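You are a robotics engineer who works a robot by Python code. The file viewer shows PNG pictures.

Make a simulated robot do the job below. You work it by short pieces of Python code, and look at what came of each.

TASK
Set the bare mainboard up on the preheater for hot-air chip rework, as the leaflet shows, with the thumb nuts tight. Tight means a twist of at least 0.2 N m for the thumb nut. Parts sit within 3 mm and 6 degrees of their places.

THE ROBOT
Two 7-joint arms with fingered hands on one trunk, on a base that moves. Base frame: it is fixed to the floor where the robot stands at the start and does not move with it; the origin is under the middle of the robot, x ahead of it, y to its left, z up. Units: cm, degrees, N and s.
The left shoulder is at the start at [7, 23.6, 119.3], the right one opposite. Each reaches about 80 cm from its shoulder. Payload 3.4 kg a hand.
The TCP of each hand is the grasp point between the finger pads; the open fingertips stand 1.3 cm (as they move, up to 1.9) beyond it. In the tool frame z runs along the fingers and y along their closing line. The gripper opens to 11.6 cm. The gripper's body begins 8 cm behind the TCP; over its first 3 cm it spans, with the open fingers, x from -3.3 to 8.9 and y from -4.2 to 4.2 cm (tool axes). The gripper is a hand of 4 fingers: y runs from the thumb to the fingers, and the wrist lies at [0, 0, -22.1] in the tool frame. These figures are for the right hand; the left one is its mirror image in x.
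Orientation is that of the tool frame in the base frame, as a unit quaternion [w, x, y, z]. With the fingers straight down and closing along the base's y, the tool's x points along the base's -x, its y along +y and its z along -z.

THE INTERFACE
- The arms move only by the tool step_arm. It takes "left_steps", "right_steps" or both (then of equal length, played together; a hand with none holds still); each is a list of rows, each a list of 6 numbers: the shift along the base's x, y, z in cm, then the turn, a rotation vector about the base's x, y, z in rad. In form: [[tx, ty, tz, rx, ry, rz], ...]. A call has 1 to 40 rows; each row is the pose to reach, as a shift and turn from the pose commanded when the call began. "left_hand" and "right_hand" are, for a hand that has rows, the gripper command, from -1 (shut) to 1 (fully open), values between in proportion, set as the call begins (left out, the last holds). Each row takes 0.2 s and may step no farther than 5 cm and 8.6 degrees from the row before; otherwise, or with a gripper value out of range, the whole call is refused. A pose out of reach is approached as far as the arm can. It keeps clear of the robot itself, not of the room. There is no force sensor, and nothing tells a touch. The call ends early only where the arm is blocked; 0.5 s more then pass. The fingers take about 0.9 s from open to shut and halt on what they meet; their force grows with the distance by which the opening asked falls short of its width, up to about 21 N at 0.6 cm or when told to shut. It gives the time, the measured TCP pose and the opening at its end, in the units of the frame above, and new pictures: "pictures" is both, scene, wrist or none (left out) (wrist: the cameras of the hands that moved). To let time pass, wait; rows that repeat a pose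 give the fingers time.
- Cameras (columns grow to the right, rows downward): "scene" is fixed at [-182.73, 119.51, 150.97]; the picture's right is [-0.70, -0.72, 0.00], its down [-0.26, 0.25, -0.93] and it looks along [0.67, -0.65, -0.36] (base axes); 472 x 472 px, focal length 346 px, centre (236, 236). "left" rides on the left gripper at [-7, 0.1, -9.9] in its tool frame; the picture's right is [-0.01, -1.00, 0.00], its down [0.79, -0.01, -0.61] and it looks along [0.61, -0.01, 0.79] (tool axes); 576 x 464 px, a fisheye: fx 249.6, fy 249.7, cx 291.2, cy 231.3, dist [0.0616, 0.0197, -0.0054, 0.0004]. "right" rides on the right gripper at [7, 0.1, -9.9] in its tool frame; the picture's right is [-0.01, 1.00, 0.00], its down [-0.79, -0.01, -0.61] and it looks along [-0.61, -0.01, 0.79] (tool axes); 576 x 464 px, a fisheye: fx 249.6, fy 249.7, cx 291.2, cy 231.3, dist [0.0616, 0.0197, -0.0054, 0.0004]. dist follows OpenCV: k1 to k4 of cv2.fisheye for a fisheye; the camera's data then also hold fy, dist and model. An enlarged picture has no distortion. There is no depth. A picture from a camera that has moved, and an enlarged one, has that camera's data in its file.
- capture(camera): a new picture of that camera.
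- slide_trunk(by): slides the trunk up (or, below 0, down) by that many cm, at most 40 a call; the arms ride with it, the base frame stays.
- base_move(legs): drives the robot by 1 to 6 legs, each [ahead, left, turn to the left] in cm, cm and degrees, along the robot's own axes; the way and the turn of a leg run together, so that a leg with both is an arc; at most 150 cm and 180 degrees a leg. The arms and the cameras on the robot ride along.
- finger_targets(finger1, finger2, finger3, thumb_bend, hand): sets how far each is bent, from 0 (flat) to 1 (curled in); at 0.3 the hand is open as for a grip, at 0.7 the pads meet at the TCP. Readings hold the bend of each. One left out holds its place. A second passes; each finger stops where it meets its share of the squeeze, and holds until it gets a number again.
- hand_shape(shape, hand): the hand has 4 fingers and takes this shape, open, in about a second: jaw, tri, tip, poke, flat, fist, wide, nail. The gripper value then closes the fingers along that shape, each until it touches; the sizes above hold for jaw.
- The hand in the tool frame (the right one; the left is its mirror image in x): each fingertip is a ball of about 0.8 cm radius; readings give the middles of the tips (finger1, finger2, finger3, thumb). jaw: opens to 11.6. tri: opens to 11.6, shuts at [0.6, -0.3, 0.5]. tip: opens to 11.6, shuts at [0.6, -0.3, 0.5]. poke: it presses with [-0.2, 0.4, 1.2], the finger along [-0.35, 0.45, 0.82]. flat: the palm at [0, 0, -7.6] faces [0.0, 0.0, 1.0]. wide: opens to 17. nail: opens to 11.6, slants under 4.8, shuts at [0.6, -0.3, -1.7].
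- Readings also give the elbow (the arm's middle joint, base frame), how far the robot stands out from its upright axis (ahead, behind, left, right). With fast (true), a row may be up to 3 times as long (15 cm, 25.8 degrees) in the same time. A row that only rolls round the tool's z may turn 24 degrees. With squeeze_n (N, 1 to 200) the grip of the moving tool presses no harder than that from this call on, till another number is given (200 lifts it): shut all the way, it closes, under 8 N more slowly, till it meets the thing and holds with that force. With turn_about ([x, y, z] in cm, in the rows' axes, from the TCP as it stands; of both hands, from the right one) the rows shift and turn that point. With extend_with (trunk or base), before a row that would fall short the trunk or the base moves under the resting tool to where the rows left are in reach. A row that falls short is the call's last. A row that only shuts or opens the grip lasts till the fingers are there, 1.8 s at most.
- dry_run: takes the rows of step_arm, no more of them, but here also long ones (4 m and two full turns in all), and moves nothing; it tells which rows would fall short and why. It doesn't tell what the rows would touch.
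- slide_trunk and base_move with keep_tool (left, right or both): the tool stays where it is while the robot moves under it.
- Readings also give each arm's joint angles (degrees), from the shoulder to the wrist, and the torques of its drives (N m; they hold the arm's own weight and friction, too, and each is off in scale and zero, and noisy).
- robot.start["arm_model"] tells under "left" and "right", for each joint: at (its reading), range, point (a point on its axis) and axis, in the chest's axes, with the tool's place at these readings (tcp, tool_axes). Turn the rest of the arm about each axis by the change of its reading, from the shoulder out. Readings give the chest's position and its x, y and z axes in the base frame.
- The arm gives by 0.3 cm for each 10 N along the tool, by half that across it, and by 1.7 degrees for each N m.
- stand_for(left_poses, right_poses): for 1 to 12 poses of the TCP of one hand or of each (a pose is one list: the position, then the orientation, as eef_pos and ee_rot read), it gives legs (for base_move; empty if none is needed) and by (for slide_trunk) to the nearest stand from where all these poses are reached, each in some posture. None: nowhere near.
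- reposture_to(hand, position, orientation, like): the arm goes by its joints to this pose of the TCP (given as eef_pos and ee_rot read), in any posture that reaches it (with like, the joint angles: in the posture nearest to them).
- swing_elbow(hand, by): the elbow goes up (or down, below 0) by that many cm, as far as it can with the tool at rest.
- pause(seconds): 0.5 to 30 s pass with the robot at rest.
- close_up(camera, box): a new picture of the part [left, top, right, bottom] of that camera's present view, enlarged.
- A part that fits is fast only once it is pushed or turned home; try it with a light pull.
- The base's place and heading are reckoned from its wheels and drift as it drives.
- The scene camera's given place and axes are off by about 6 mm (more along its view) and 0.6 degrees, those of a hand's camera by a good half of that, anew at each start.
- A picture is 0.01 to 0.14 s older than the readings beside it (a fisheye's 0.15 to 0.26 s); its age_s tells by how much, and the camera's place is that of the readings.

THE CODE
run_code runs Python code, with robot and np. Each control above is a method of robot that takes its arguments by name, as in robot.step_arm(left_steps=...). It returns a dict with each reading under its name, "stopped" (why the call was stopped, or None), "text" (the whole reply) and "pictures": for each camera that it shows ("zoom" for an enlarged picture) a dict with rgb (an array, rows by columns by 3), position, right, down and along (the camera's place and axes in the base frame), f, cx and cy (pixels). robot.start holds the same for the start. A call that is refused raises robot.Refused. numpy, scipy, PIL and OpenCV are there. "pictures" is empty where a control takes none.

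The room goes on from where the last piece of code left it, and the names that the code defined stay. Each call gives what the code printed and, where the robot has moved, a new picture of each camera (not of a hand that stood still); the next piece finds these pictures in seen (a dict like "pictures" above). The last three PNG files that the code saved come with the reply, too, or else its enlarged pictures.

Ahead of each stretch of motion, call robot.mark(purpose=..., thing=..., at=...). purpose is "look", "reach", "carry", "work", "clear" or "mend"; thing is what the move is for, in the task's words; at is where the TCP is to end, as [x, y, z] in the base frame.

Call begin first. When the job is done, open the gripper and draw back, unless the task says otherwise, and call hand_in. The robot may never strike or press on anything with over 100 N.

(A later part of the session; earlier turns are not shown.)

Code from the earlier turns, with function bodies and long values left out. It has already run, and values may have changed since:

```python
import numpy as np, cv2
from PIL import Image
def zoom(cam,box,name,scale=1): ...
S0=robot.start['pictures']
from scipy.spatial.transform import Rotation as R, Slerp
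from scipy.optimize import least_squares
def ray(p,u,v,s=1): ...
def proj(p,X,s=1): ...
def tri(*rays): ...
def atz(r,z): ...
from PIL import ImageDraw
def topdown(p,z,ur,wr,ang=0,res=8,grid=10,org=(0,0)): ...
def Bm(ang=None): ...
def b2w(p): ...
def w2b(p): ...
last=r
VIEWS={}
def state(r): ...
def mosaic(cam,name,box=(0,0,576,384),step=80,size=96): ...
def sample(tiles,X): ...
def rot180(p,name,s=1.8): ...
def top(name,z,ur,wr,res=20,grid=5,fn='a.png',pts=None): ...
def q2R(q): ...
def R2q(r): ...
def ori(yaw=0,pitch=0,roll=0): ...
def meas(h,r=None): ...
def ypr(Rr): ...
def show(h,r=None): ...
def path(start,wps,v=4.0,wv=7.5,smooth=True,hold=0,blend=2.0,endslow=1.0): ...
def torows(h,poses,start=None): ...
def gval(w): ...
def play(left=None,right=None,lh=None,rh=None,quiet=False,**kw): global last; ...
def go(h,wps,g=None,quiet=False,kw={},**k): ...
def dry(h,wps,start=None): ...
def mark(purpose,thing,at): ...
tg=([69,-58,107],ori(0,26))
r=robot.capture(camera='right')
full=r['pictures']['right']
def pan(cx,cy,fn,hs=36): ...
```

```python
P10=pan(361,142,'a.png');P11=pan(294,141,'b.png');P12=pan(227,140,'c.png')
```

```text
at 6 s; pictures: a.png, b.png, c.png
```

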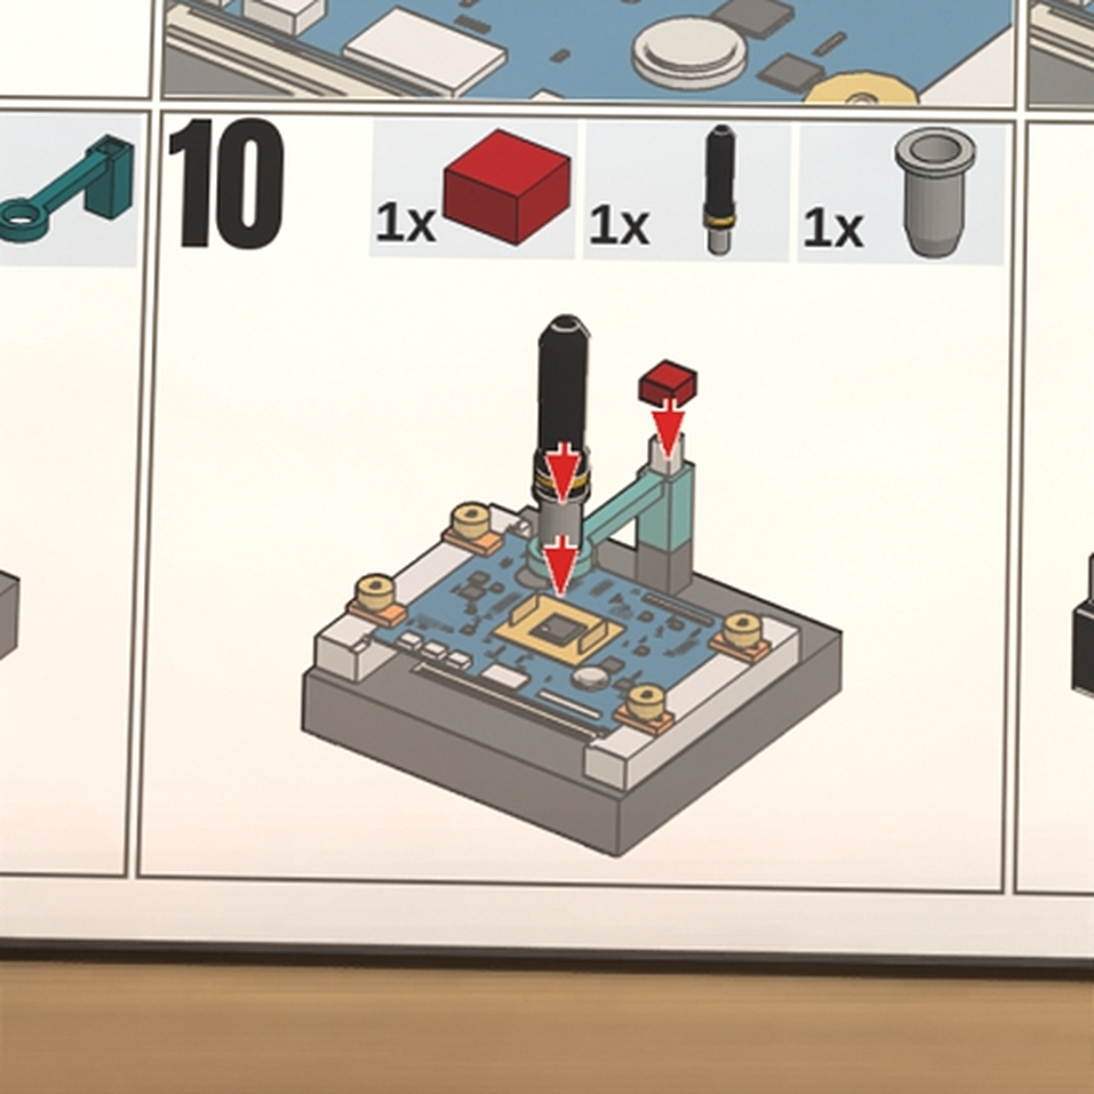

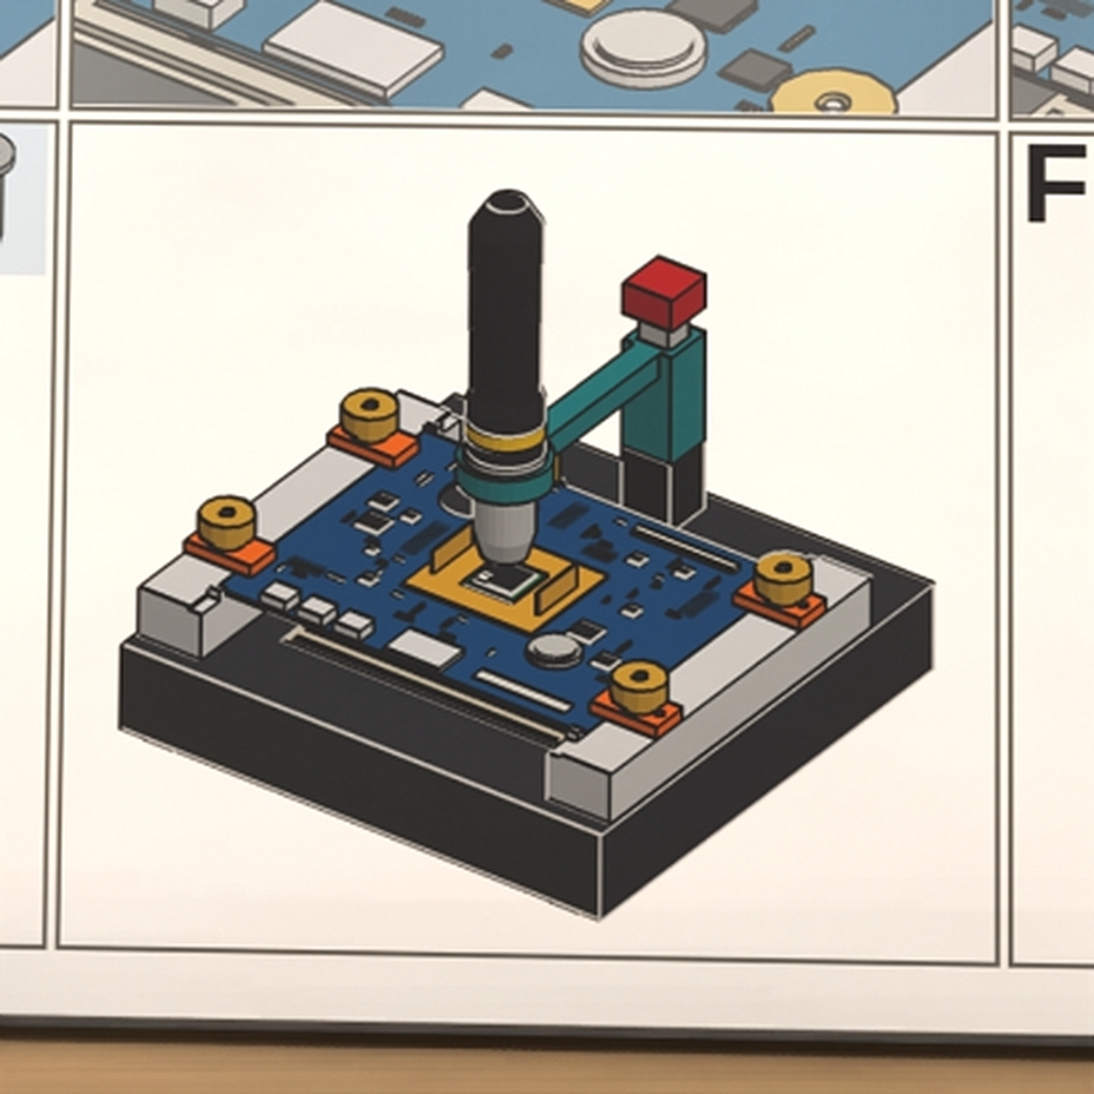

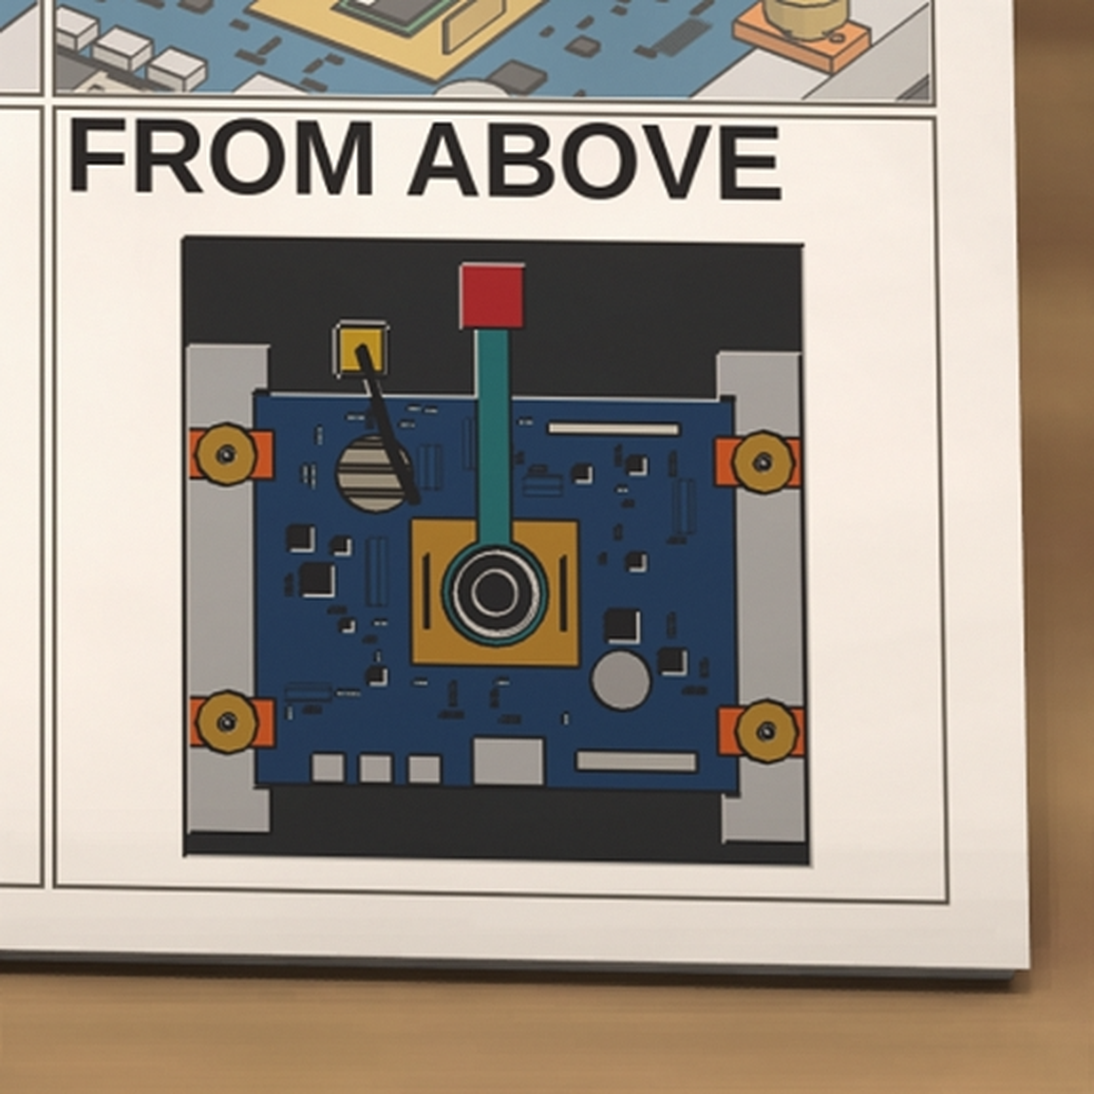

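```python
T=mosaic('right','R2',box=(320,0,576,256))
VIEWS['R2']['full']=full
top('R2',81.0,(58,83),(-55,-25),34,fn='a.png')
p=zoom('right',[450,110,560,240],'b.png'); rot180(p,'b.png')
p=zoom('right',[385,0,465,80],'c.png'); rot180(p,'c.png')
```

```text
at 6 s; pictures: a.png, b.png, c.png
```

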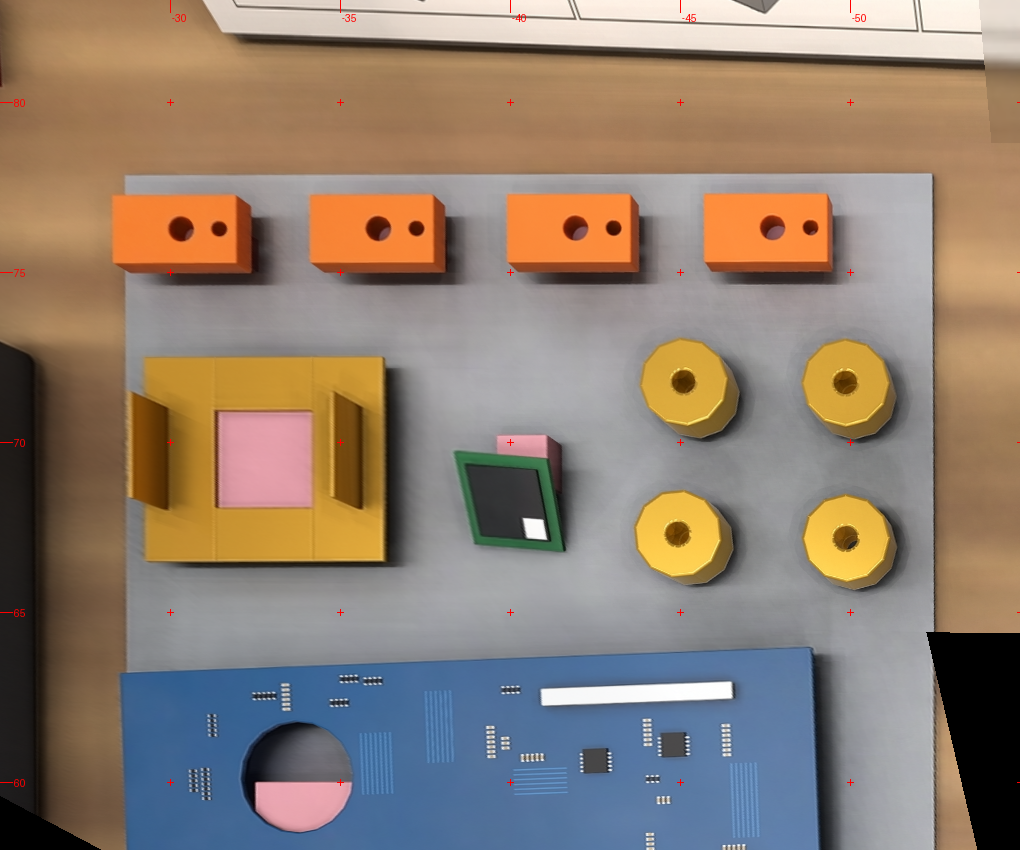

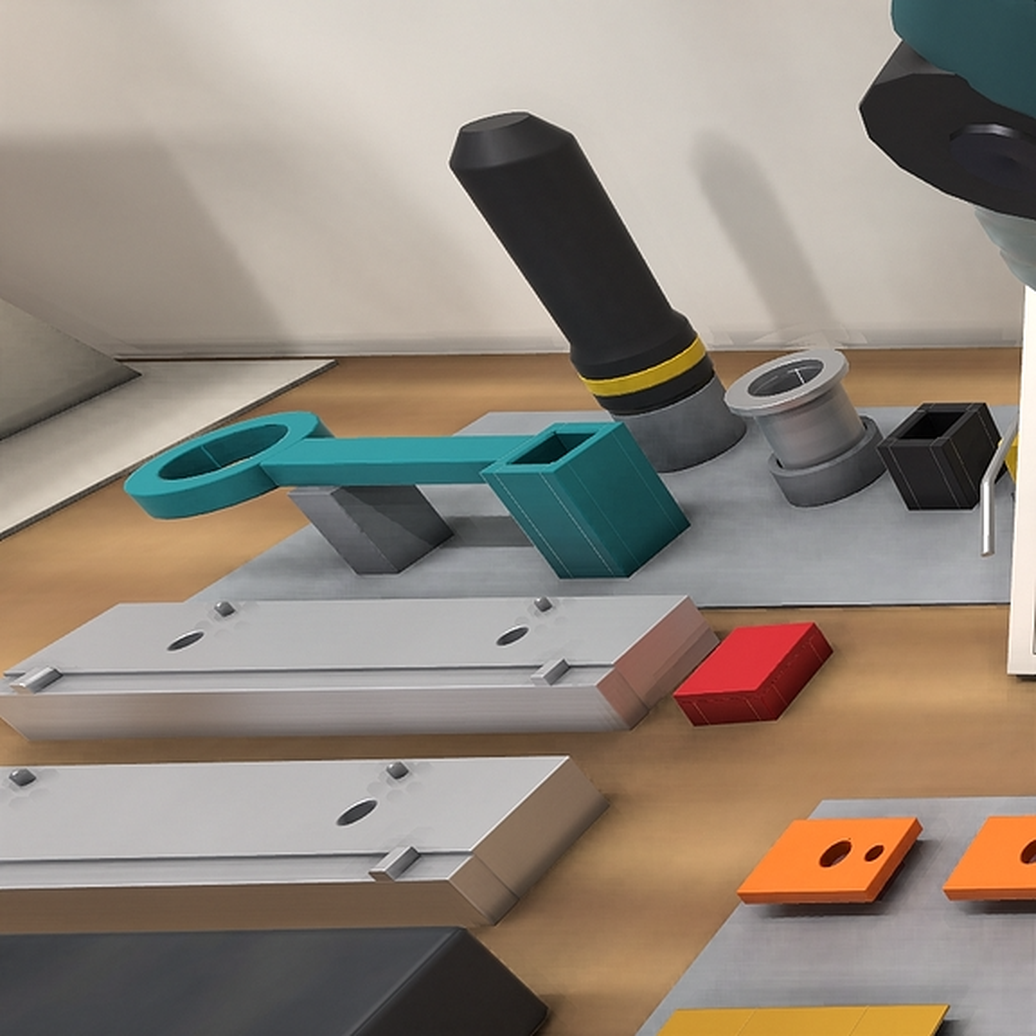

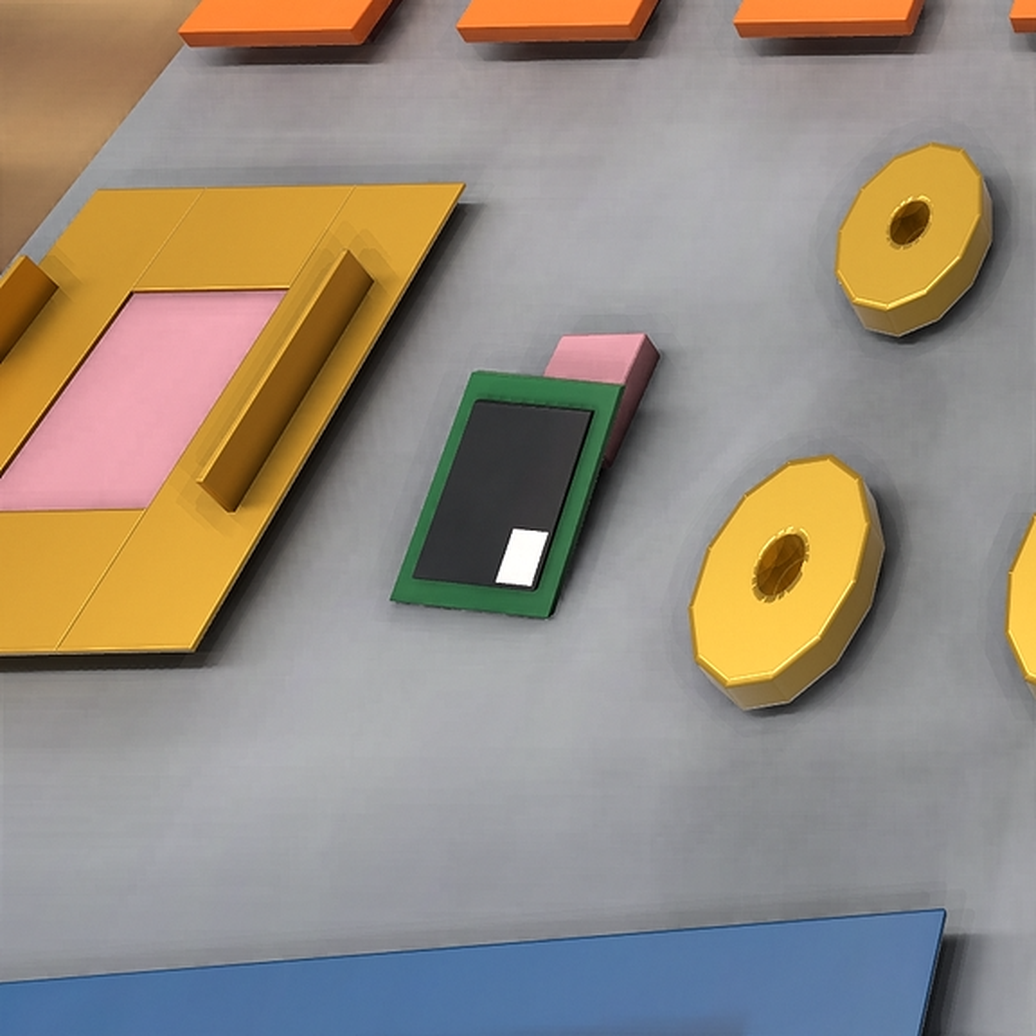

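```python
HE={'left':np.zeros(6),'right':np.zeros(6)}   # hand-eye corrections, camera frame (cm, rad)
STAND={0:np.zeros(3)}; CURST=0
for v in VIEWS.values(): v.setdefault('stand',0); v.setdefault('d',np.zeros(6))
def Cn(p):
    M=np.stack([p['right'],p['down'],p['along']],1); U_,_,V_=np.linalg.svd(M); return U_@V_
def campose(V,he=None,d=None,st=None):
    """corrected camera pose in the bench frame (of the present stand)"""
    p=V['tiles'][0] if V['tiles'] else V['full']
    he=HE.get(V['cam'],np.zeros(6)) if he is None else he; d=V['d'] if d is None else d
    st=STAND[V['stand']] if st is None else st
    if 'C0' not in V: V['C0']=Bm().T@Cn(p); V['o0']=w2b(p['position'])
    C,o=V['C0'],V['o0']
    o=o+C@he[:3]+d[:3]; C=R.from_rotvec(d[3:]).as_matrix()@C@R.from_rotvec(he[3:]).as_matrix()
    c,s=np.cos(st[2]),np.sin(st[2]); Z=np.array([[c,-s,0],[s,c,0],[0,0,1]]); piv=np.array([65,-25,0.])
    return Z@(o-piv)+piv+np.array([st[0],st[1],0]),Z@C
def samp(name,X):
    """X: bench-frame points -> colours, with the corrected pose"""
    V=VIEWS[name]; o,C=campose(V); Xc=(X-o)@C
    out=np.zeros(X.shape[:-1]+(3,),np.float32); wt=np.zeros(X.shape[:-1],np.float32)
    for p in V['tiles']+([V['full']] if V.get('full') is not None else []):
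        q=dict(p,position=np.zeros(3),right=np.array([1.,0,0]),down=np.array([0,1.,0]),along=np.array([0,0,1.]))
        fe=p.get('model')=='fisheye'
        if Xc.size>3000:
            t=proj(q,Xc[::8,::8]); 
            if not((t[...,0]>-150)&(t[...,0]<730)&(t[...,1]>-150)&(t[...,1]<730)).any(): continue
        uv=proj(q,Xc).astype(np.float32); h,w=p['rgb'].shape[:2]
        m=np.minimum(np.minimum(uv[...,0],w-uv[...,0]),np.minimum(uv[...,1],h-uv[...,1]))-2
        m=np.clip(m,0,60)*((Xc[...,2]>0)|fe)*(p['f']/1000)**4*(1e-3 if fe else 1)
        if m.max()<=0: continue
        im=cv2.remap(p['rgb'],uv[...,0]-0.5,uv[...,1]-0.5,cv2.INTER_CUBIC).astype(np.float32)
        out+=im*m[...,None]; wt+=m
    return (out/np.maximum(wt,1e-12)[...,None]).clip(0,255).astype(np.uint8)
def grid_(c,hu,hw,res,e1=(1,0,0),e2=(0,1,0)):
    nu,nw=int(round(2*hu*res)),int(round(2*hw*res))
    a=hu-(np.arange(nu)+0.5)/res; b=hw-(np.arange(nw)+0.5)/res
    return np.asarray(c,float)+a[:,None,None]*np.array(e1,float)+b[None,:,None]*np.array(e2,float)
OBS={}; PTS={}
def addobs(view,name,X,sig=1.0):
    o,C=campose(VIEWS[view]); d=(np.asarray(X,float)-o)@C; OBS[(view,name)]=(d/np.linalg.norm(d),sig)
    if name not in PTS: PTS[name]=np.array(X,float)
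def bray(view,name):
    o,C=campose(VIEWS[view]); return o,C@OBS[(view,name)][0]
def gray(im): return cv2.cvtColor(im,cv2.COLOR_RGB2GRAY).astype(np.float32)
def match(ref,view,X,hp=0.6,sr=0.8,res=40,e=((1,0,0),(0,1,0))):
    a=gray(samp(ref,grid_(X,hp,hp,res,*e))); b=gray(samp(view,grid_(X,hp+sr,hp+sr,res,*e)))
    a=cv2.GaussianBlur(a,(0,0),1.2); b=cv2.GaussianBlur(b,(0,0),1.2)
    if a.std()<2 or b.min()==0: return None,0
    m=cv2.matchTemplate(b,a,cv2.TM_CCOEFF_NORMED); _,s,_,(j,i)=cv2.minMaxLoc(m)
    if i in(0,m.shape[0]-1) or j in(0,m.shape[1]-1): return None,0
    di=0.5*(m[i-1,j]-m[i+1,j])/(m[i-1,j]-2*m[i,j]+m[i+1,j]); dj=0.5*(m[i,j-1]-m[i,j+1])/(m[i,j-1]-2*m[i,j]+m[i,j+1])
    c=(m.shape[0]-1)/2
    return np.asarray(X,float)-np.array(e[0])*(i+di-c)/res-np.array(e[1])*(j+dj-c)/res,s
def rect(name,z,ur,wr,res=20,grid=5,fn='a.png',pts=None,gain=1,lines=None):
    c=[(ur[0]+ur[1])/2,(wr[0]+wr[1])/2,z]
    a=samp(name,grid_(c,(ur[1]-ur[0])/2,(wr[1]-wr[0])/2,res))
    if gain!=1: a=(255*(a/255.)**(1/gain)).astype(np.uint8)
    im=Image.fromarray(a); d=ImageDraw.Draw(im)
    if grid:
        for u in np.arange(np.ceil(ur[0]/grid)*grid,ur[1],grid):
            y=(ur[1]-u)*res; d.line([(0,y),(12,y)],fill=(255,0,0),width=1); d.text((14,y-5),f'{u:g}',fill=(255,0,0))
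            for w in np.arange(np.ceil(wr[0]/grid)*grid,wr[1],grid):
                x=(wr[1]-w)*res; d.line([(x-2,y),(x+2,y)],fill=(255,0,0)); d.line([(x,y-2),(x,y+2)],fill=(255,0,0))
        for w in np.arange(np.ceil(wr[0]/grid)*grid,wr[1],grid):
            x=(wr[1]-w)*res; d.line([(x,0),(x,12)],fill=(255,0,0),width=1); d.text((x+2,12),f'{w:g}',fill=(255,0,0))
    o,C=campose(VIEWS[name])
    def px(X):
        Y=atz((o,np.asarray(X,float)-o),z); return ((wr[1]-Y[1])*res-0.5,(ur[1]-Y[0])*res-0.5)
    for X in pts or []:
        x,y=px(X); d.line([(x-5,y),(x+5,y)],fill=(0,255,0)); d.line([(x,y-5),(x,y+5)],fill=(0,255,0))
    for L,col in lines or []: d.line([px(X) for X in L],fill=col)
    if fn: im.save(fn)
    return im
rect('R1',81,(46,80),(-53,-26),30,fn='a.png')
rect('L1',81,(46,80),(-53,-26),30,fn='b.png')
for n,(u,w) in enumerate([(60,-45),(61.5,-40.3),(57,-31.3),(55.5,-39.7),(61.5,-33.5),(58.3,-47.4)]):
    print((u,w),[match('R1',v,[u,w,81],hp=0.8,sr=1.2) for v in('L1','R2')])
```

```text
(60, -45) [(array([ 59.48, -45.86,  81.  ]), 0.8991647362709045), (array([ 60.15, -44.4 ,  81.  ]), 0.9421423673629761)]
(61.5, -40.3) [(array([ 60.99, -41.18,  81.  ]), 0.914322018623352), (array([ 61.65, -39.69,  81.  ]), 0.9719322919845581)]
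(57, -31.3) [(array([ 56.57, -32.12,  81.  ]), 0.8935679793357849), (None, 0)]
(55.5, -39.7) [(array([ 55.13, -40.01,  81.  ]), 0.9128527641296387), (None, 0)]
(61.5, -33.5) [(array([ 61.  , -34.41,  81.  ]), 0.3784369230270386), (array([ 61.52, -32.9 ,  81.  ]), 0.8485026955604553)]
(58.3, -47.4) [(array([ 57.77, -48.23,  81.  ]), 0.8779009580612183), (None, 0)]
at 6 s; pictures: a.png, b.png
```

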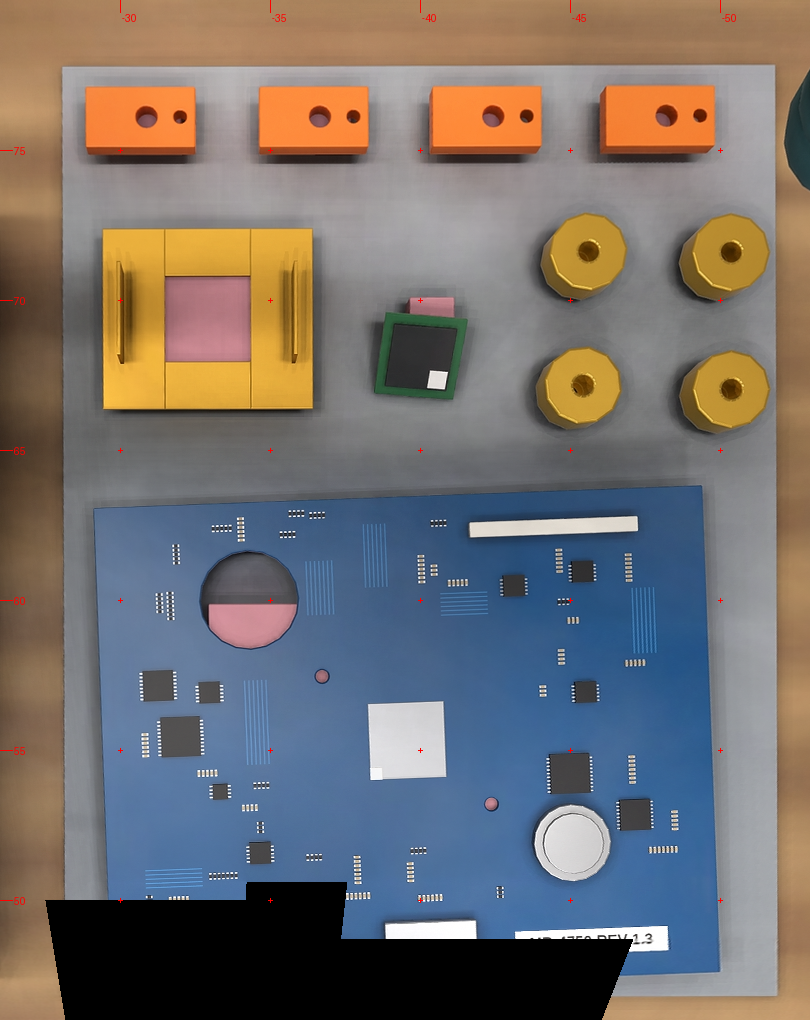

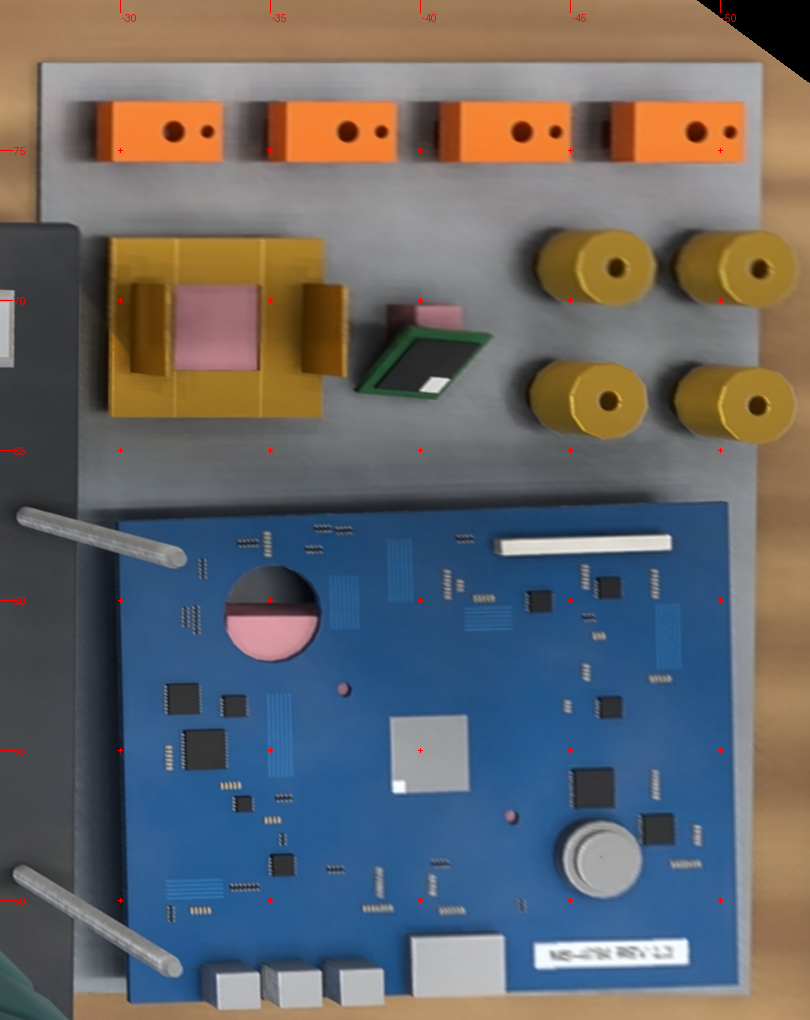

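```python
def addfeat(name,ref,X,zc,views,hp=0.6,sr=0.9,smin=0.8,sig=1.0):
    """X: point as seen in ref's rectified view; zc: its likely true height"""
    o,C=campose(VIEWS[ref]); Y=atz((o,np.asarray(X,float)-o),zc); addobs(ref,name,Y,sig); FE[name]=(ref,hp,sig)
    got=[]
    for v in views:
        Z,s=match(ref,v,Y,hp=hp,sr=sr)
        if Z is not None and s>smin: addobs(v,name,Z,sig); got.append((v,round(s,2)))
    return got
FE={}
SIGA=np.radians(0.03)
def bundle(verbose=True,fixhe=False,sigp=0.03,sigr=0.06):
    vs=sorted({v for v,_ in OBS}); cnt={}
    for v,n in OBS: cnt[n]=cnt.get(n,0)+1
    ns=sorted(n for n in cnt if cnt[n]>=2); sts=[s for s in STAND if s!=CURST]
    ob=[(v,n) for v,n in OBS if cnt[n]>=2]
    vi=np.array([vs.index(v) for v,n in ob]); ni=np.array([ns.index(n) for v,n in ob])
    D=np.array([OBS[k][0] for k in ob]); sg=np.array([OBS[k][1] for k in ob])
    E1=np.cross(D,[0.3,0.9,0.1]);E1/=np.linalg.norm(E1,axis=1)[:,None];E2=np.cross(D,E1)
    x0=np.r_[HE['left'],HE['right'],np.concatenate([STAND[s] for s in sts]+[[]]),np.concatenate([VIEWS[v]['d'] for v in vs]),np.concatenate([PTS[n] for n in ns])]
    a=12;b=a+3*len(sts);c=b+6*len(vs)
    def f(x,raw=False):
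        he={'left':x[:6],'right':x[6:12]}; st={s:x[a+3*i:a+3*i+3] for i,s in enumerate(sts)}; st[CURST]=np.zeros(3)
        dd=x[b:c].reshape(-1,6); P=x[c:].reshape(-1,3)
        oc=[campose(VIEWS[v],he.get(VIEWS[v]['cam'],np.zeros(6)),dd[i],st[VIEWS[v]['stand']]) for i,v in enumerate(vs)]
        O=np.array([k[0] for k in oc])[vi];C=np.array([k[1] for k in oc])[vi]
        d=np.einsum('ni,nij->nj',P[ni]-O,C); L=np.linalg.norm(d,axis=1); d=d/L[:,None]
        e=np.stack([(d*E1).sum(1),(d*E2).sum(1)],1)
        if raw: return e*L[:,None]
        e=e/(np.hypot(SIGA,0.008/L)*sg)[:,None]
        n=np.linalg.norm(e,axis=1); e=e*(np.sqrt(np.log1p((n/2)**2))*2/np.maximum(n,1e-9))[:,None]
        sh=np.tile(np.r_[[0.3]*3,[np.radians(0.35)]*3],2)
        sv=np.array([np.r_[[sigp]*3,[np.radians(sigr)]*3]*VIEWS[v].get('loose',1) for v in vs])
        ex=[g(P,ns) for g in CONS]
        return np.r_[e.ravel(),x[:12]/sh,x[a:b]/np.tile([0.5,0.5,0.01],len(sts)),(dd/sv).ravel(),np.concatenate(ex+[[]]),np.concatenate([g(he) for g in HECONS]+[[]])]
    s=least_squares(f,x0,x_scale='jac',max_nfev=30); x=s.x
    HE['left'],HE['right']=x[:6].copy(),x[6:12].copy()
    for i,k in enumerate(sts): STAND[k]=x[a+3*i:a+3*i+3].copy()
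    for i,v in enumerate(vs): VIEWS[v]['d']=x[b+6*i:b+6*i+6].copy()
    for i,n in enumerate(ns): PTS[n]=x[c+3*i:c+3*i+3].copy()
    if verbose:
        sd=np.sqrt(np.diag(np.linalg.pinv(s.jac.T@s.jac))); K=np.r_[1,1,1,[57.3]*3]
        print('left ',x[:6]*K,'+-',sd[:6]*K);print('right',x[6:12]*K,'+-',sd[6:12]*K)
        for k in sts: print('stand',k,STAND[k]*[1,1,57.3])
        e=np.linalg.norm(f(x,True),axis=1)
        for i,v in enumerate(vs): print(v,(vi==i).sum(),'rms %.3f'%np.sqrt((e[vi==i]**2).mean()),VIEWS[v]['d']*K)
        print('worst',[(ob[i],round(e[i],2)) for i in np.argsort(-e)[:5]])
    return s
CONS=[];HECONS=[]
def px2(x,y,ur1,wr1,res,z): return np.array([ur1-y/res,wr1-x/res,z])
bf=[(176,554),(241,529),(306,514),(438,523),(421,569),(457,583),(559,560),(628,567),(565,610),(635,663),(543,691),(631,768),(663,849),(418,851),(314,857),(256,796),(145,744),(165,604),(322,676),(491,803),(376,773),(443,702),(702,487),(94,508)]
for i,(x,y) in enumerate(bf):
    print(i,addfeat(f'bd{i}','R1',px2(x,y,80,-26,30,81),81.6,['L1','R2']),end='; ')
for i,(x,y) in enumerate([(163,117),(336,117),(510,116),(683,116)]):
    print('cl',addfeat(f'cl{i}','R1',px2(x,y,80,-26,30,81),81.7,['L1','R2'],hp=0.85,sig=2),end='; ')
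for i,(x,y) in enumerate([(63,67),(775,66),(777,995)]):
    print('mat',addfeat(f'mat{i}','R1',px2(x,y,80,-26,30,81),79.9,['L1','R2'],hp=0.4,sr=0.9,sig=1.5),end='; ')
for i,(x,y) in enumerate([(387,661),(693,661),(387,926),(693,926)]):
    print('pl',addfeat(f'pl{i}','R1',px2(x,y,98,15,20,83.7),83.7,['L1'],hp=0.7),end='; ')
print(addfeat('mat3','R1',px2(895,303,98,15,20,83.7),79.9,['L1'],hp=0.5,sig=1.5))
print()
s=bundle()
for n in PTS: print(n,PTS[n],end='; ')
```

```text
0 [('R2', 0.93)]; 1 [('L1', 0.88), ('R2', 0.94)]; 2 []; 3 [('L1', 0.82), ('R2', 0.89)]; 4 [('L1', 0.9), ('R2', 0.98)]; 5 [('L1', 0.9), ('R2', 0.97)]; 6 [('L1', 0.93), ('R2', 0.97)]; 7 [('L1', 0.93), ('R2', 0.97)]; 8 [('L1', 0.87), ('R2', 0.94)]; 9 [('L1', 0.89)]; 10 [('L1', 0.92)]; 11 [('L1', 0.91)]; 12 [('L1', 0.88)]; 13 []; 14 []; 15 [('L1', 0.89)]; 16 [('L1', 0.88)]; 17 [('L1', 0.88), ('R2', 0.96)]; 18 []; 19 [('L1', 0.92)]; 20 [('L1', 0.94)]; 21 [('L1', 1.0)]; 22 [('L1', 0.97), ('R2', 0.93)]; 23 []; cl [('L1', 0.95), ('R2', 0.97)]; cl [('L1', 0.95), ('R2', 0.97)]; cl [('L1', 0.95), ('R2', 0.96)]; cl [('L1', 0.95), ('R2', 0.95)]; mat [('L1', 0.84), ('R2', 0.98)]; mat [('R2', 0.93)]; mat [('L1', 0.82)]; pl []; pl []; pl []; pl []; [('L1', 0.87)]

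left  [-0.05 -0.03 -0.24 -0.13  0.14 -0.32] +- [0.24 0.2  0.21 0.26 0.18 0.2 ]
right [-0.05  0.09 -0.07 -0.13  0.07 -0.09] +- [0.24 0.16 0.18 0.26 0.16 0.16]
L1 25 rms 0.009 [0.   0.   0.   0.   0.   0.01]
R1 27 rms 0.005 [ 0.01 -0.   -0.   -0.01 -0.01 -0.  ]
R2 16 rms 0.142 [-0.01  0.    0.    0.01  0.    0.01]
worst [(('R2', 'bd22'), np.float64(0.57)), (('L1', 'bd21'), np.float64(0.02)), (('L1', 'bd20'), np.float64(0.02)), (('L1', 'cl3'), np.float64(0.02)), (('L1', 'cl2'), np.float64(0.01))]
bd0 [ 61.58 -31.95  81.87]; bd1 [ 62.4  -34.07  81.87]; bd2 [ 62.8  -36.15  81.6 ]; bd3 [ 62.61 -40.49  81.88]; bd4 [ 61.11 -39.94  81.87]; bd5 [ 60.66 -41.11  81.87]; bd6 [ 61.41 -44.44  81.88]; bd7 [ 61.19 -46.69  81.88]; bd8 [ 59.79 -44.64  81.87]; bd9 [ 58.06 -46.92  81.86]; bd10 [ 57.14 -43.93  81.86]; bd11 [ 54.64 -46.8   81.84]; bd12 [ 52.   -47.85  81.83]; bd13 [ 51.76 -39.82  81.6 ]; bd14 [ 51.56 -36.41  81.6 ]; bd15 [ 53.7  -34.58  81.8 ]; bd16 [ 55.38 -30.95  81.81]; bd17 [ 59.95 -31.6   81.86]; bd18 [ 57.49 -36.68  81.6 ]; bd19 [ 53.47 -42.28  81.71]; bd20 [ 54.44 -38.5   81.77]; bd21 [ 56.78 -40.68  81.82]; bd22 [ 63.81 -49.15  81.78]; bd23 [ 62.99 -29.21  81.6 ]; cl0 [ 75.86 -31.5   81.81]; cl1 [ 75.88 -37.15  81.81]; cl2 [ 75.92 -42.85  81.81]; cl3 [ 75.93 -48.5   81.82]; mat0 [ 78.3  -27.99  80.34]; mat1 [ 78.4  -52.29  80.33]; mat2 [ 46.69 -52.43  80.25]; pl0 [64.95 -4.35 83.7 ]; pl1 [ 64.95 -19.65  83.7 ]; pl2 [51.7  -4.35 83.7 ]; pl3 [ 51.7  -19.65  83.7 ]; mat3 [ 85.6  -29.35  80.38];
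at 6 s; pictures: none, as the robot has not moved
```

```python
del OBS[('R2','bd22')]
for i,(x,y) in enumerate([(387,661),(693,661),(387,926),(693,926)]):
    del PTS[f'pl{i}']; print('pl',addfeat(f'pl{i}','R1',px2(x,y,98,15,20,83.7),84.3,['L1'],hp=0.7,smin=0.7),end='; ')
for i,(x,y) in enumerate([(176,554),(306,514),(418,851),(314,857),(322,676),(94,508)]):
    print(i,addfeat(f'be{i}','R1',px2(x,y,80,-26,30,81),81.85,['L1','R2'],sr=0.3),end='; ')
s=bundle()
print([(n,PTS[n]) for n in PTS if n[:2]=='pl'])
AM=robot.start['arm_model']
def fk(h,q,frames=False):
    m=AM[h]; Rm=np.eye(3); t=np.zeros(3); pts=[];axs=[]
    for i in range(7):
        a=np.array(m['axis'][i],float);a/=np.linalg.norm(a); p=np.array(m['point'][i])
        pts.append(Rm@p+t); axs.append(Rm@a)
        Ri=R.from_rotvec(a*np.radians(q[i]-m['at'][i])).as_matrix()
        t=Rm@(p-Ri@p)+t; Rm=Rm@Ri
    P=Rm@np.array(m['tcp'])+t; A=Rm@np.array(m['tool_axes']).T
    return (P,A,np.array(pts),np.array(axs)) if frames else (P,A)
def chest(r=None):
    r=last if r is None else r
    return w2b(r['chest position']),Bm().T@np.array(r['chest axes']).T
for h in('left','right'):
    co,CA=chest(); P,A=fk(h,last[h+'_joint angles']); print(h,co+CA@P,meas(h)[0],ypr(R.from_matrix(CA@A)))
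def ik(h,p,Rr,q0,co=None,CA=None):
    if co is None: co,CA=chest()
    if CA is None: CA=np.eye(3)
    pt=CA.T@(np.asarray(p,float)-co); At=CA.T@Rr.as_matrix(); rg=np.array(AM[h]['range']); q0=np.array(q0,float)
    def f(q):
        P,A=fk(h,q); return np.r_[(P-pt),np.degrees(R.from_matrix(A@At.T).as_rotvec())*0.5,(q-q0)*0.002]
    s=least_squares(f,np.clip(q0,rg[:,0]+2.1,rg[:,1]-2.1),bounds=(rg[:,0]+2,rg[:,1]-2))
    return s.x,float(np.linalg.norm(s.fun[:6]))
print(chest())
rect('R1',84.3,(48,74),(-27,3),34,fn='a.png');rect('L1',84.3,(48,74),(-27,3),34,fn='b.png')
rect('L1',82.6,(73,93),(-28,2),34,fn='c.png')
```

```text
pl [('L1', 1.0)]; pl [('L1', 1.0)]; pl [('L1', 1.0)]; pl [('L1', 0.73)]; 0 [('R2', 0.93)]; 1 []; 2 [('L1', 0.82)]; 3 []; 4 []; 5 []; left  [-0.02 -0.05 -0.32 -0.16  0.09 -0.38] +- [0.24 0.19 0.19 0.26 0.17 0.18]
right [-0.03  0.08 -0.03 -0.17  0.07 -0.12] +- [0.23 0.16 0.17 0.26 0.16 0.16]
L1 30 rms 0.147 [0.   0.   0.   0.   0.   0.01]
R1 33 rms 0.004 [ 0.01 -0.   -0.01 -0.01 -0.01  0.  ]
R2 16 rms 0.003 [-0.01  0.    0.    0.01  0.01  0.01]
worst [(('L1', 'pl3'), np.float64(0.8)), (('L1', 'bd20'), np.float64(0.02)), (('L1', 'bd21'), np.float64(0.02)), (('L1', 'mat3'), np.float64(0.01)), (('L1', 'cl3'), np.float64(0.01))]
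[('pl0', array([64.81, -5.16, 84.54])), ('pl1', array([ 64.82, -20.03,  84.55])), ('pl2', array([51.94, -5.13, 84.5 ])), ('pl3', array([ 51.94, -20.02,  84.51]))]
left [ 64.71   7.59 110.08] [ 64.98   7.73 109.86] [0.6  0.07 0.11]
right [ 68.68 -58.09 107.2 ] [ 68.99 -57.9  107.06] [-0.13 25.98  0.33]
(array([ 22.27, -23.8 , 119.78]), array([[ 1.  , -0.01,  0.  ],
       [ 0.01,  1.  , -0.  ],
       [-0.  ,  0.  ,  1.  ]]))
at 6 s; pictures: a.png, b.png, c.png
```

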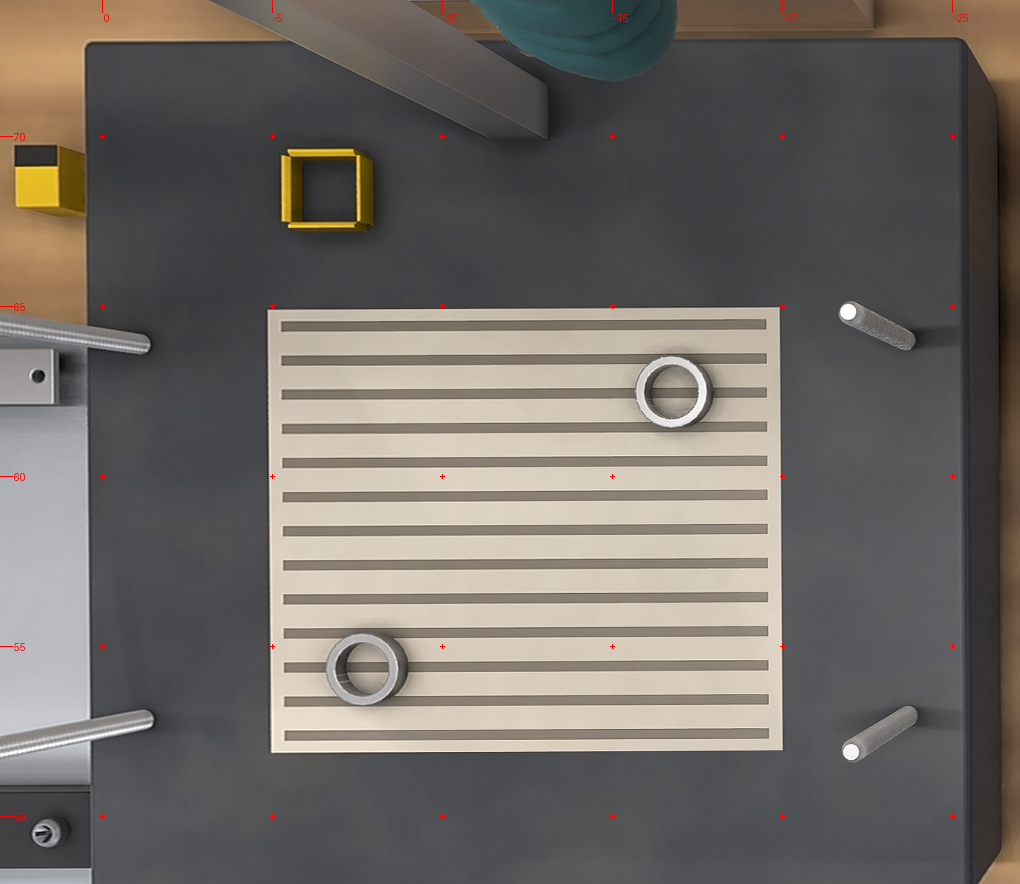

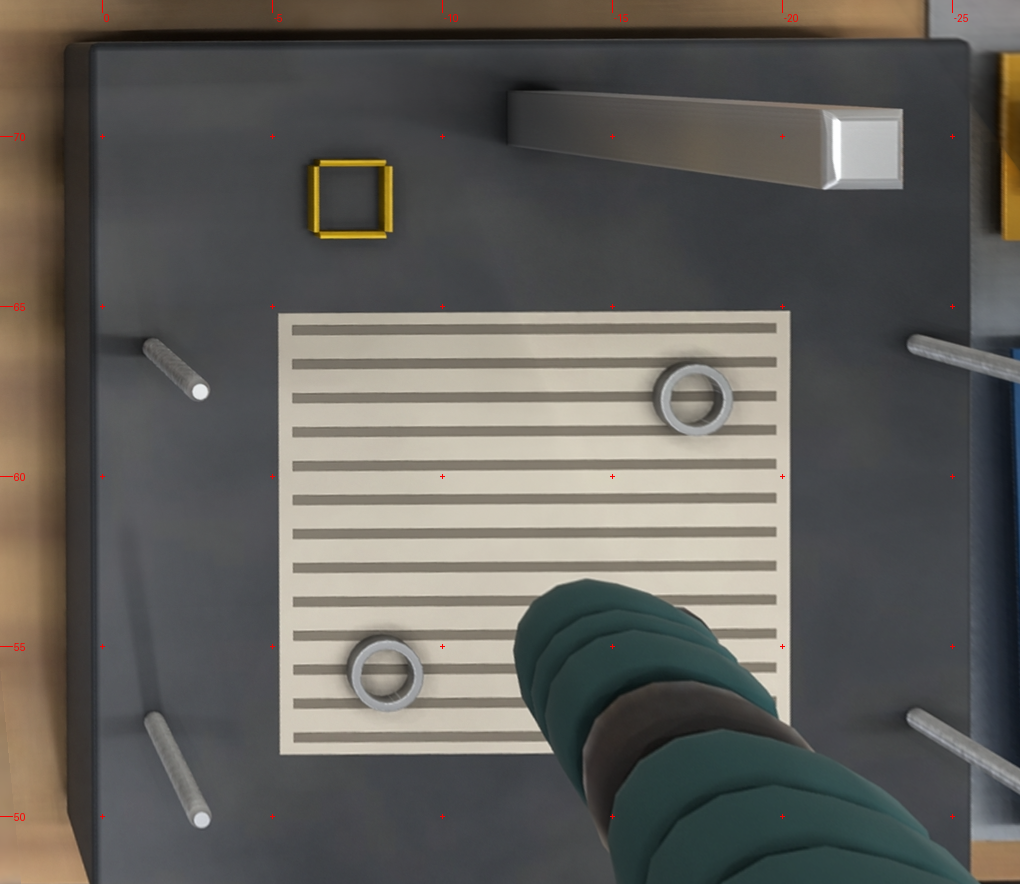

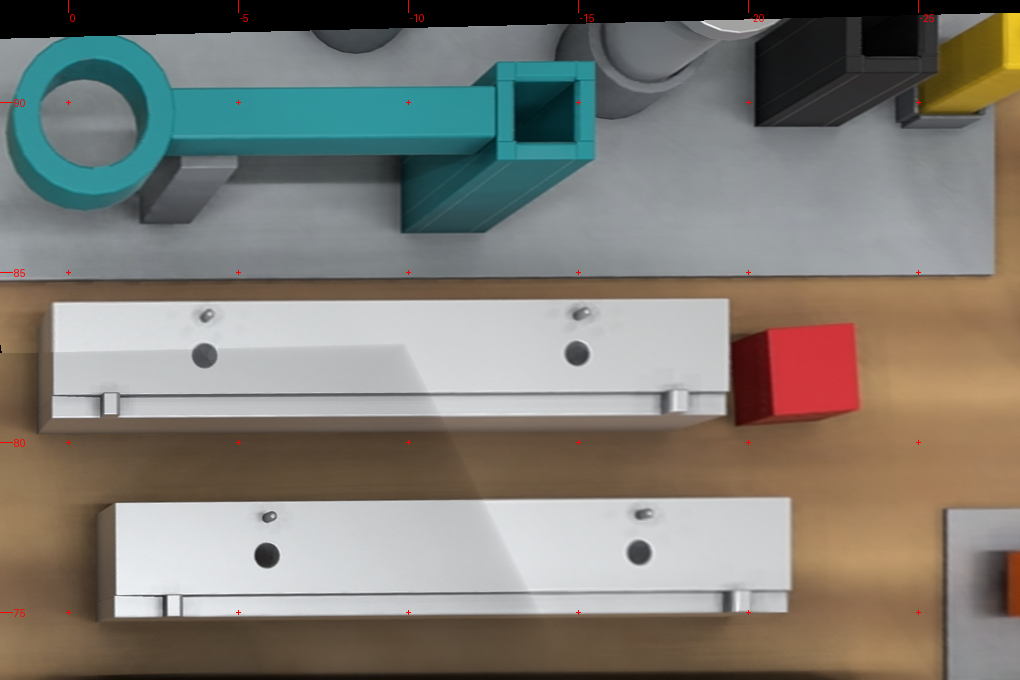

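```python
del OBS[('L1','pl3')]
a=topdown(S0['left'],14,(-35,45),(-40,40),0,6); b=topdown(S0['right'],14,(-35,45),(-40,40),0,6)
im=Image.new('RGB',(a.width*2,a.height)); im.paste(a,(0,0)); im.paste(b,(a.width,0)); im.save('a.png')
def test(bu,bw,dz,lst):
    co=np.array([bu+0.3,bw,119.5+dz]); print('--',bu,bw,dz)
    for n,h,p,Rr in lst:
        q0=[60,70,-60,100,-95,90,0] if h=='right' else [20,100,0,100,-70,80,0]
        best=None
        for q7 in(-120,0,120):
            q0[6]=q7; q,e=ik(h,p,Rr,q0,co,np.eye(3))
            if best is None or e<best[1]-1e-3: best=(q,e)
        q,e=best; el=co+fk(h,q,True)[2][3]
        print(n,h,'err %.2f'%e,q.round(0),'elbow',el.round(0))
lst=[('rail far','left',[82.5,-9.5,82],ori(90)),('rail L','left',[58.4,-1.5,86],ori(180)),('rail R','left',[58.4,-23.7,86],ori(0)),
('clamp4','right',[76,-48,82],ori(90)),('clamp1','right',[76,-31,82],ori(90)),('FL','right',[64,-1.5,88],ori(270)),('NL','right',[53,-1.5,88],ori(270)),('NR','right',[53,-23.7,88],ori(90)),
('board','right',[55,-39.5,81],ori(90)),('board2','right',[58.4,-12.6,86],ori(90)),('pin','right',[61,-64,82],ori(90)),('sleeve','left',[91,-22,83],ori(0,25)),('gun','left',[95,-8,92],ori(0,45))]
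test(30,-23,0,lst)
```

```text
-- 30 -23 0
rail far left err 0.00 [  41.   14.  -39.   76. -145.  101.   33.] elbow [ 56.   6. 101.]
rail L left err 0.02 [  13.   64.  -40.  142. -125.   96.  152.] elbow [ 42.  24. 107.]
rail R left err 0.00 [  45.   17.  -77.  119. -130.  107.    1.] elbow [ 57.   6. 101.]
clamp4 right err 0.00 [  51.   52.  -68.   99. -114.   84.   43.] elbow [ 52. -67. 108.]
clamp1 right err 0.00 [  55.   26.  -73.   90. -121.   91.   60.] elbow [ 59. -56. 105.]
FL right err 1.96 [  71.  -21.  -90.   67. -110.   87.  -92.] elbow [ 60. -34. 111.]
NL right err 2.18 [  60.  -21.  -90.   85. -119.   95.  -76.] elbow [ 58. -34. 107.]
NR right err 0.00 [  62.   19.  -91.  130. -117.   99.  109.] elbow [ 61. -53. 107.]
board right err 0.00 [  47.   60.  -90.  140. -132.   83.   82.] elbow [ 49. -69. 109.]
board2 right err 0.00 [  48.   -3.  -80.   99. -131.  105.   93.] elbow [ 58. -42. 102.]
pin right err 0.00 [  46.   97.  -79.  121. -104.   60.   29.] elbow [ 37. -74. 120.]
sleeve left err 0.00 [  50.    1.  -56.   61. -158.   76.  -43.] elbow [ 59.  -1. 103.]
gun left err 0.00 [  52.   32.  -60.   90. -156.   67.  -37.] elbow [ 57.  13. 106.]
at 6 s; pictures: a.png
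```

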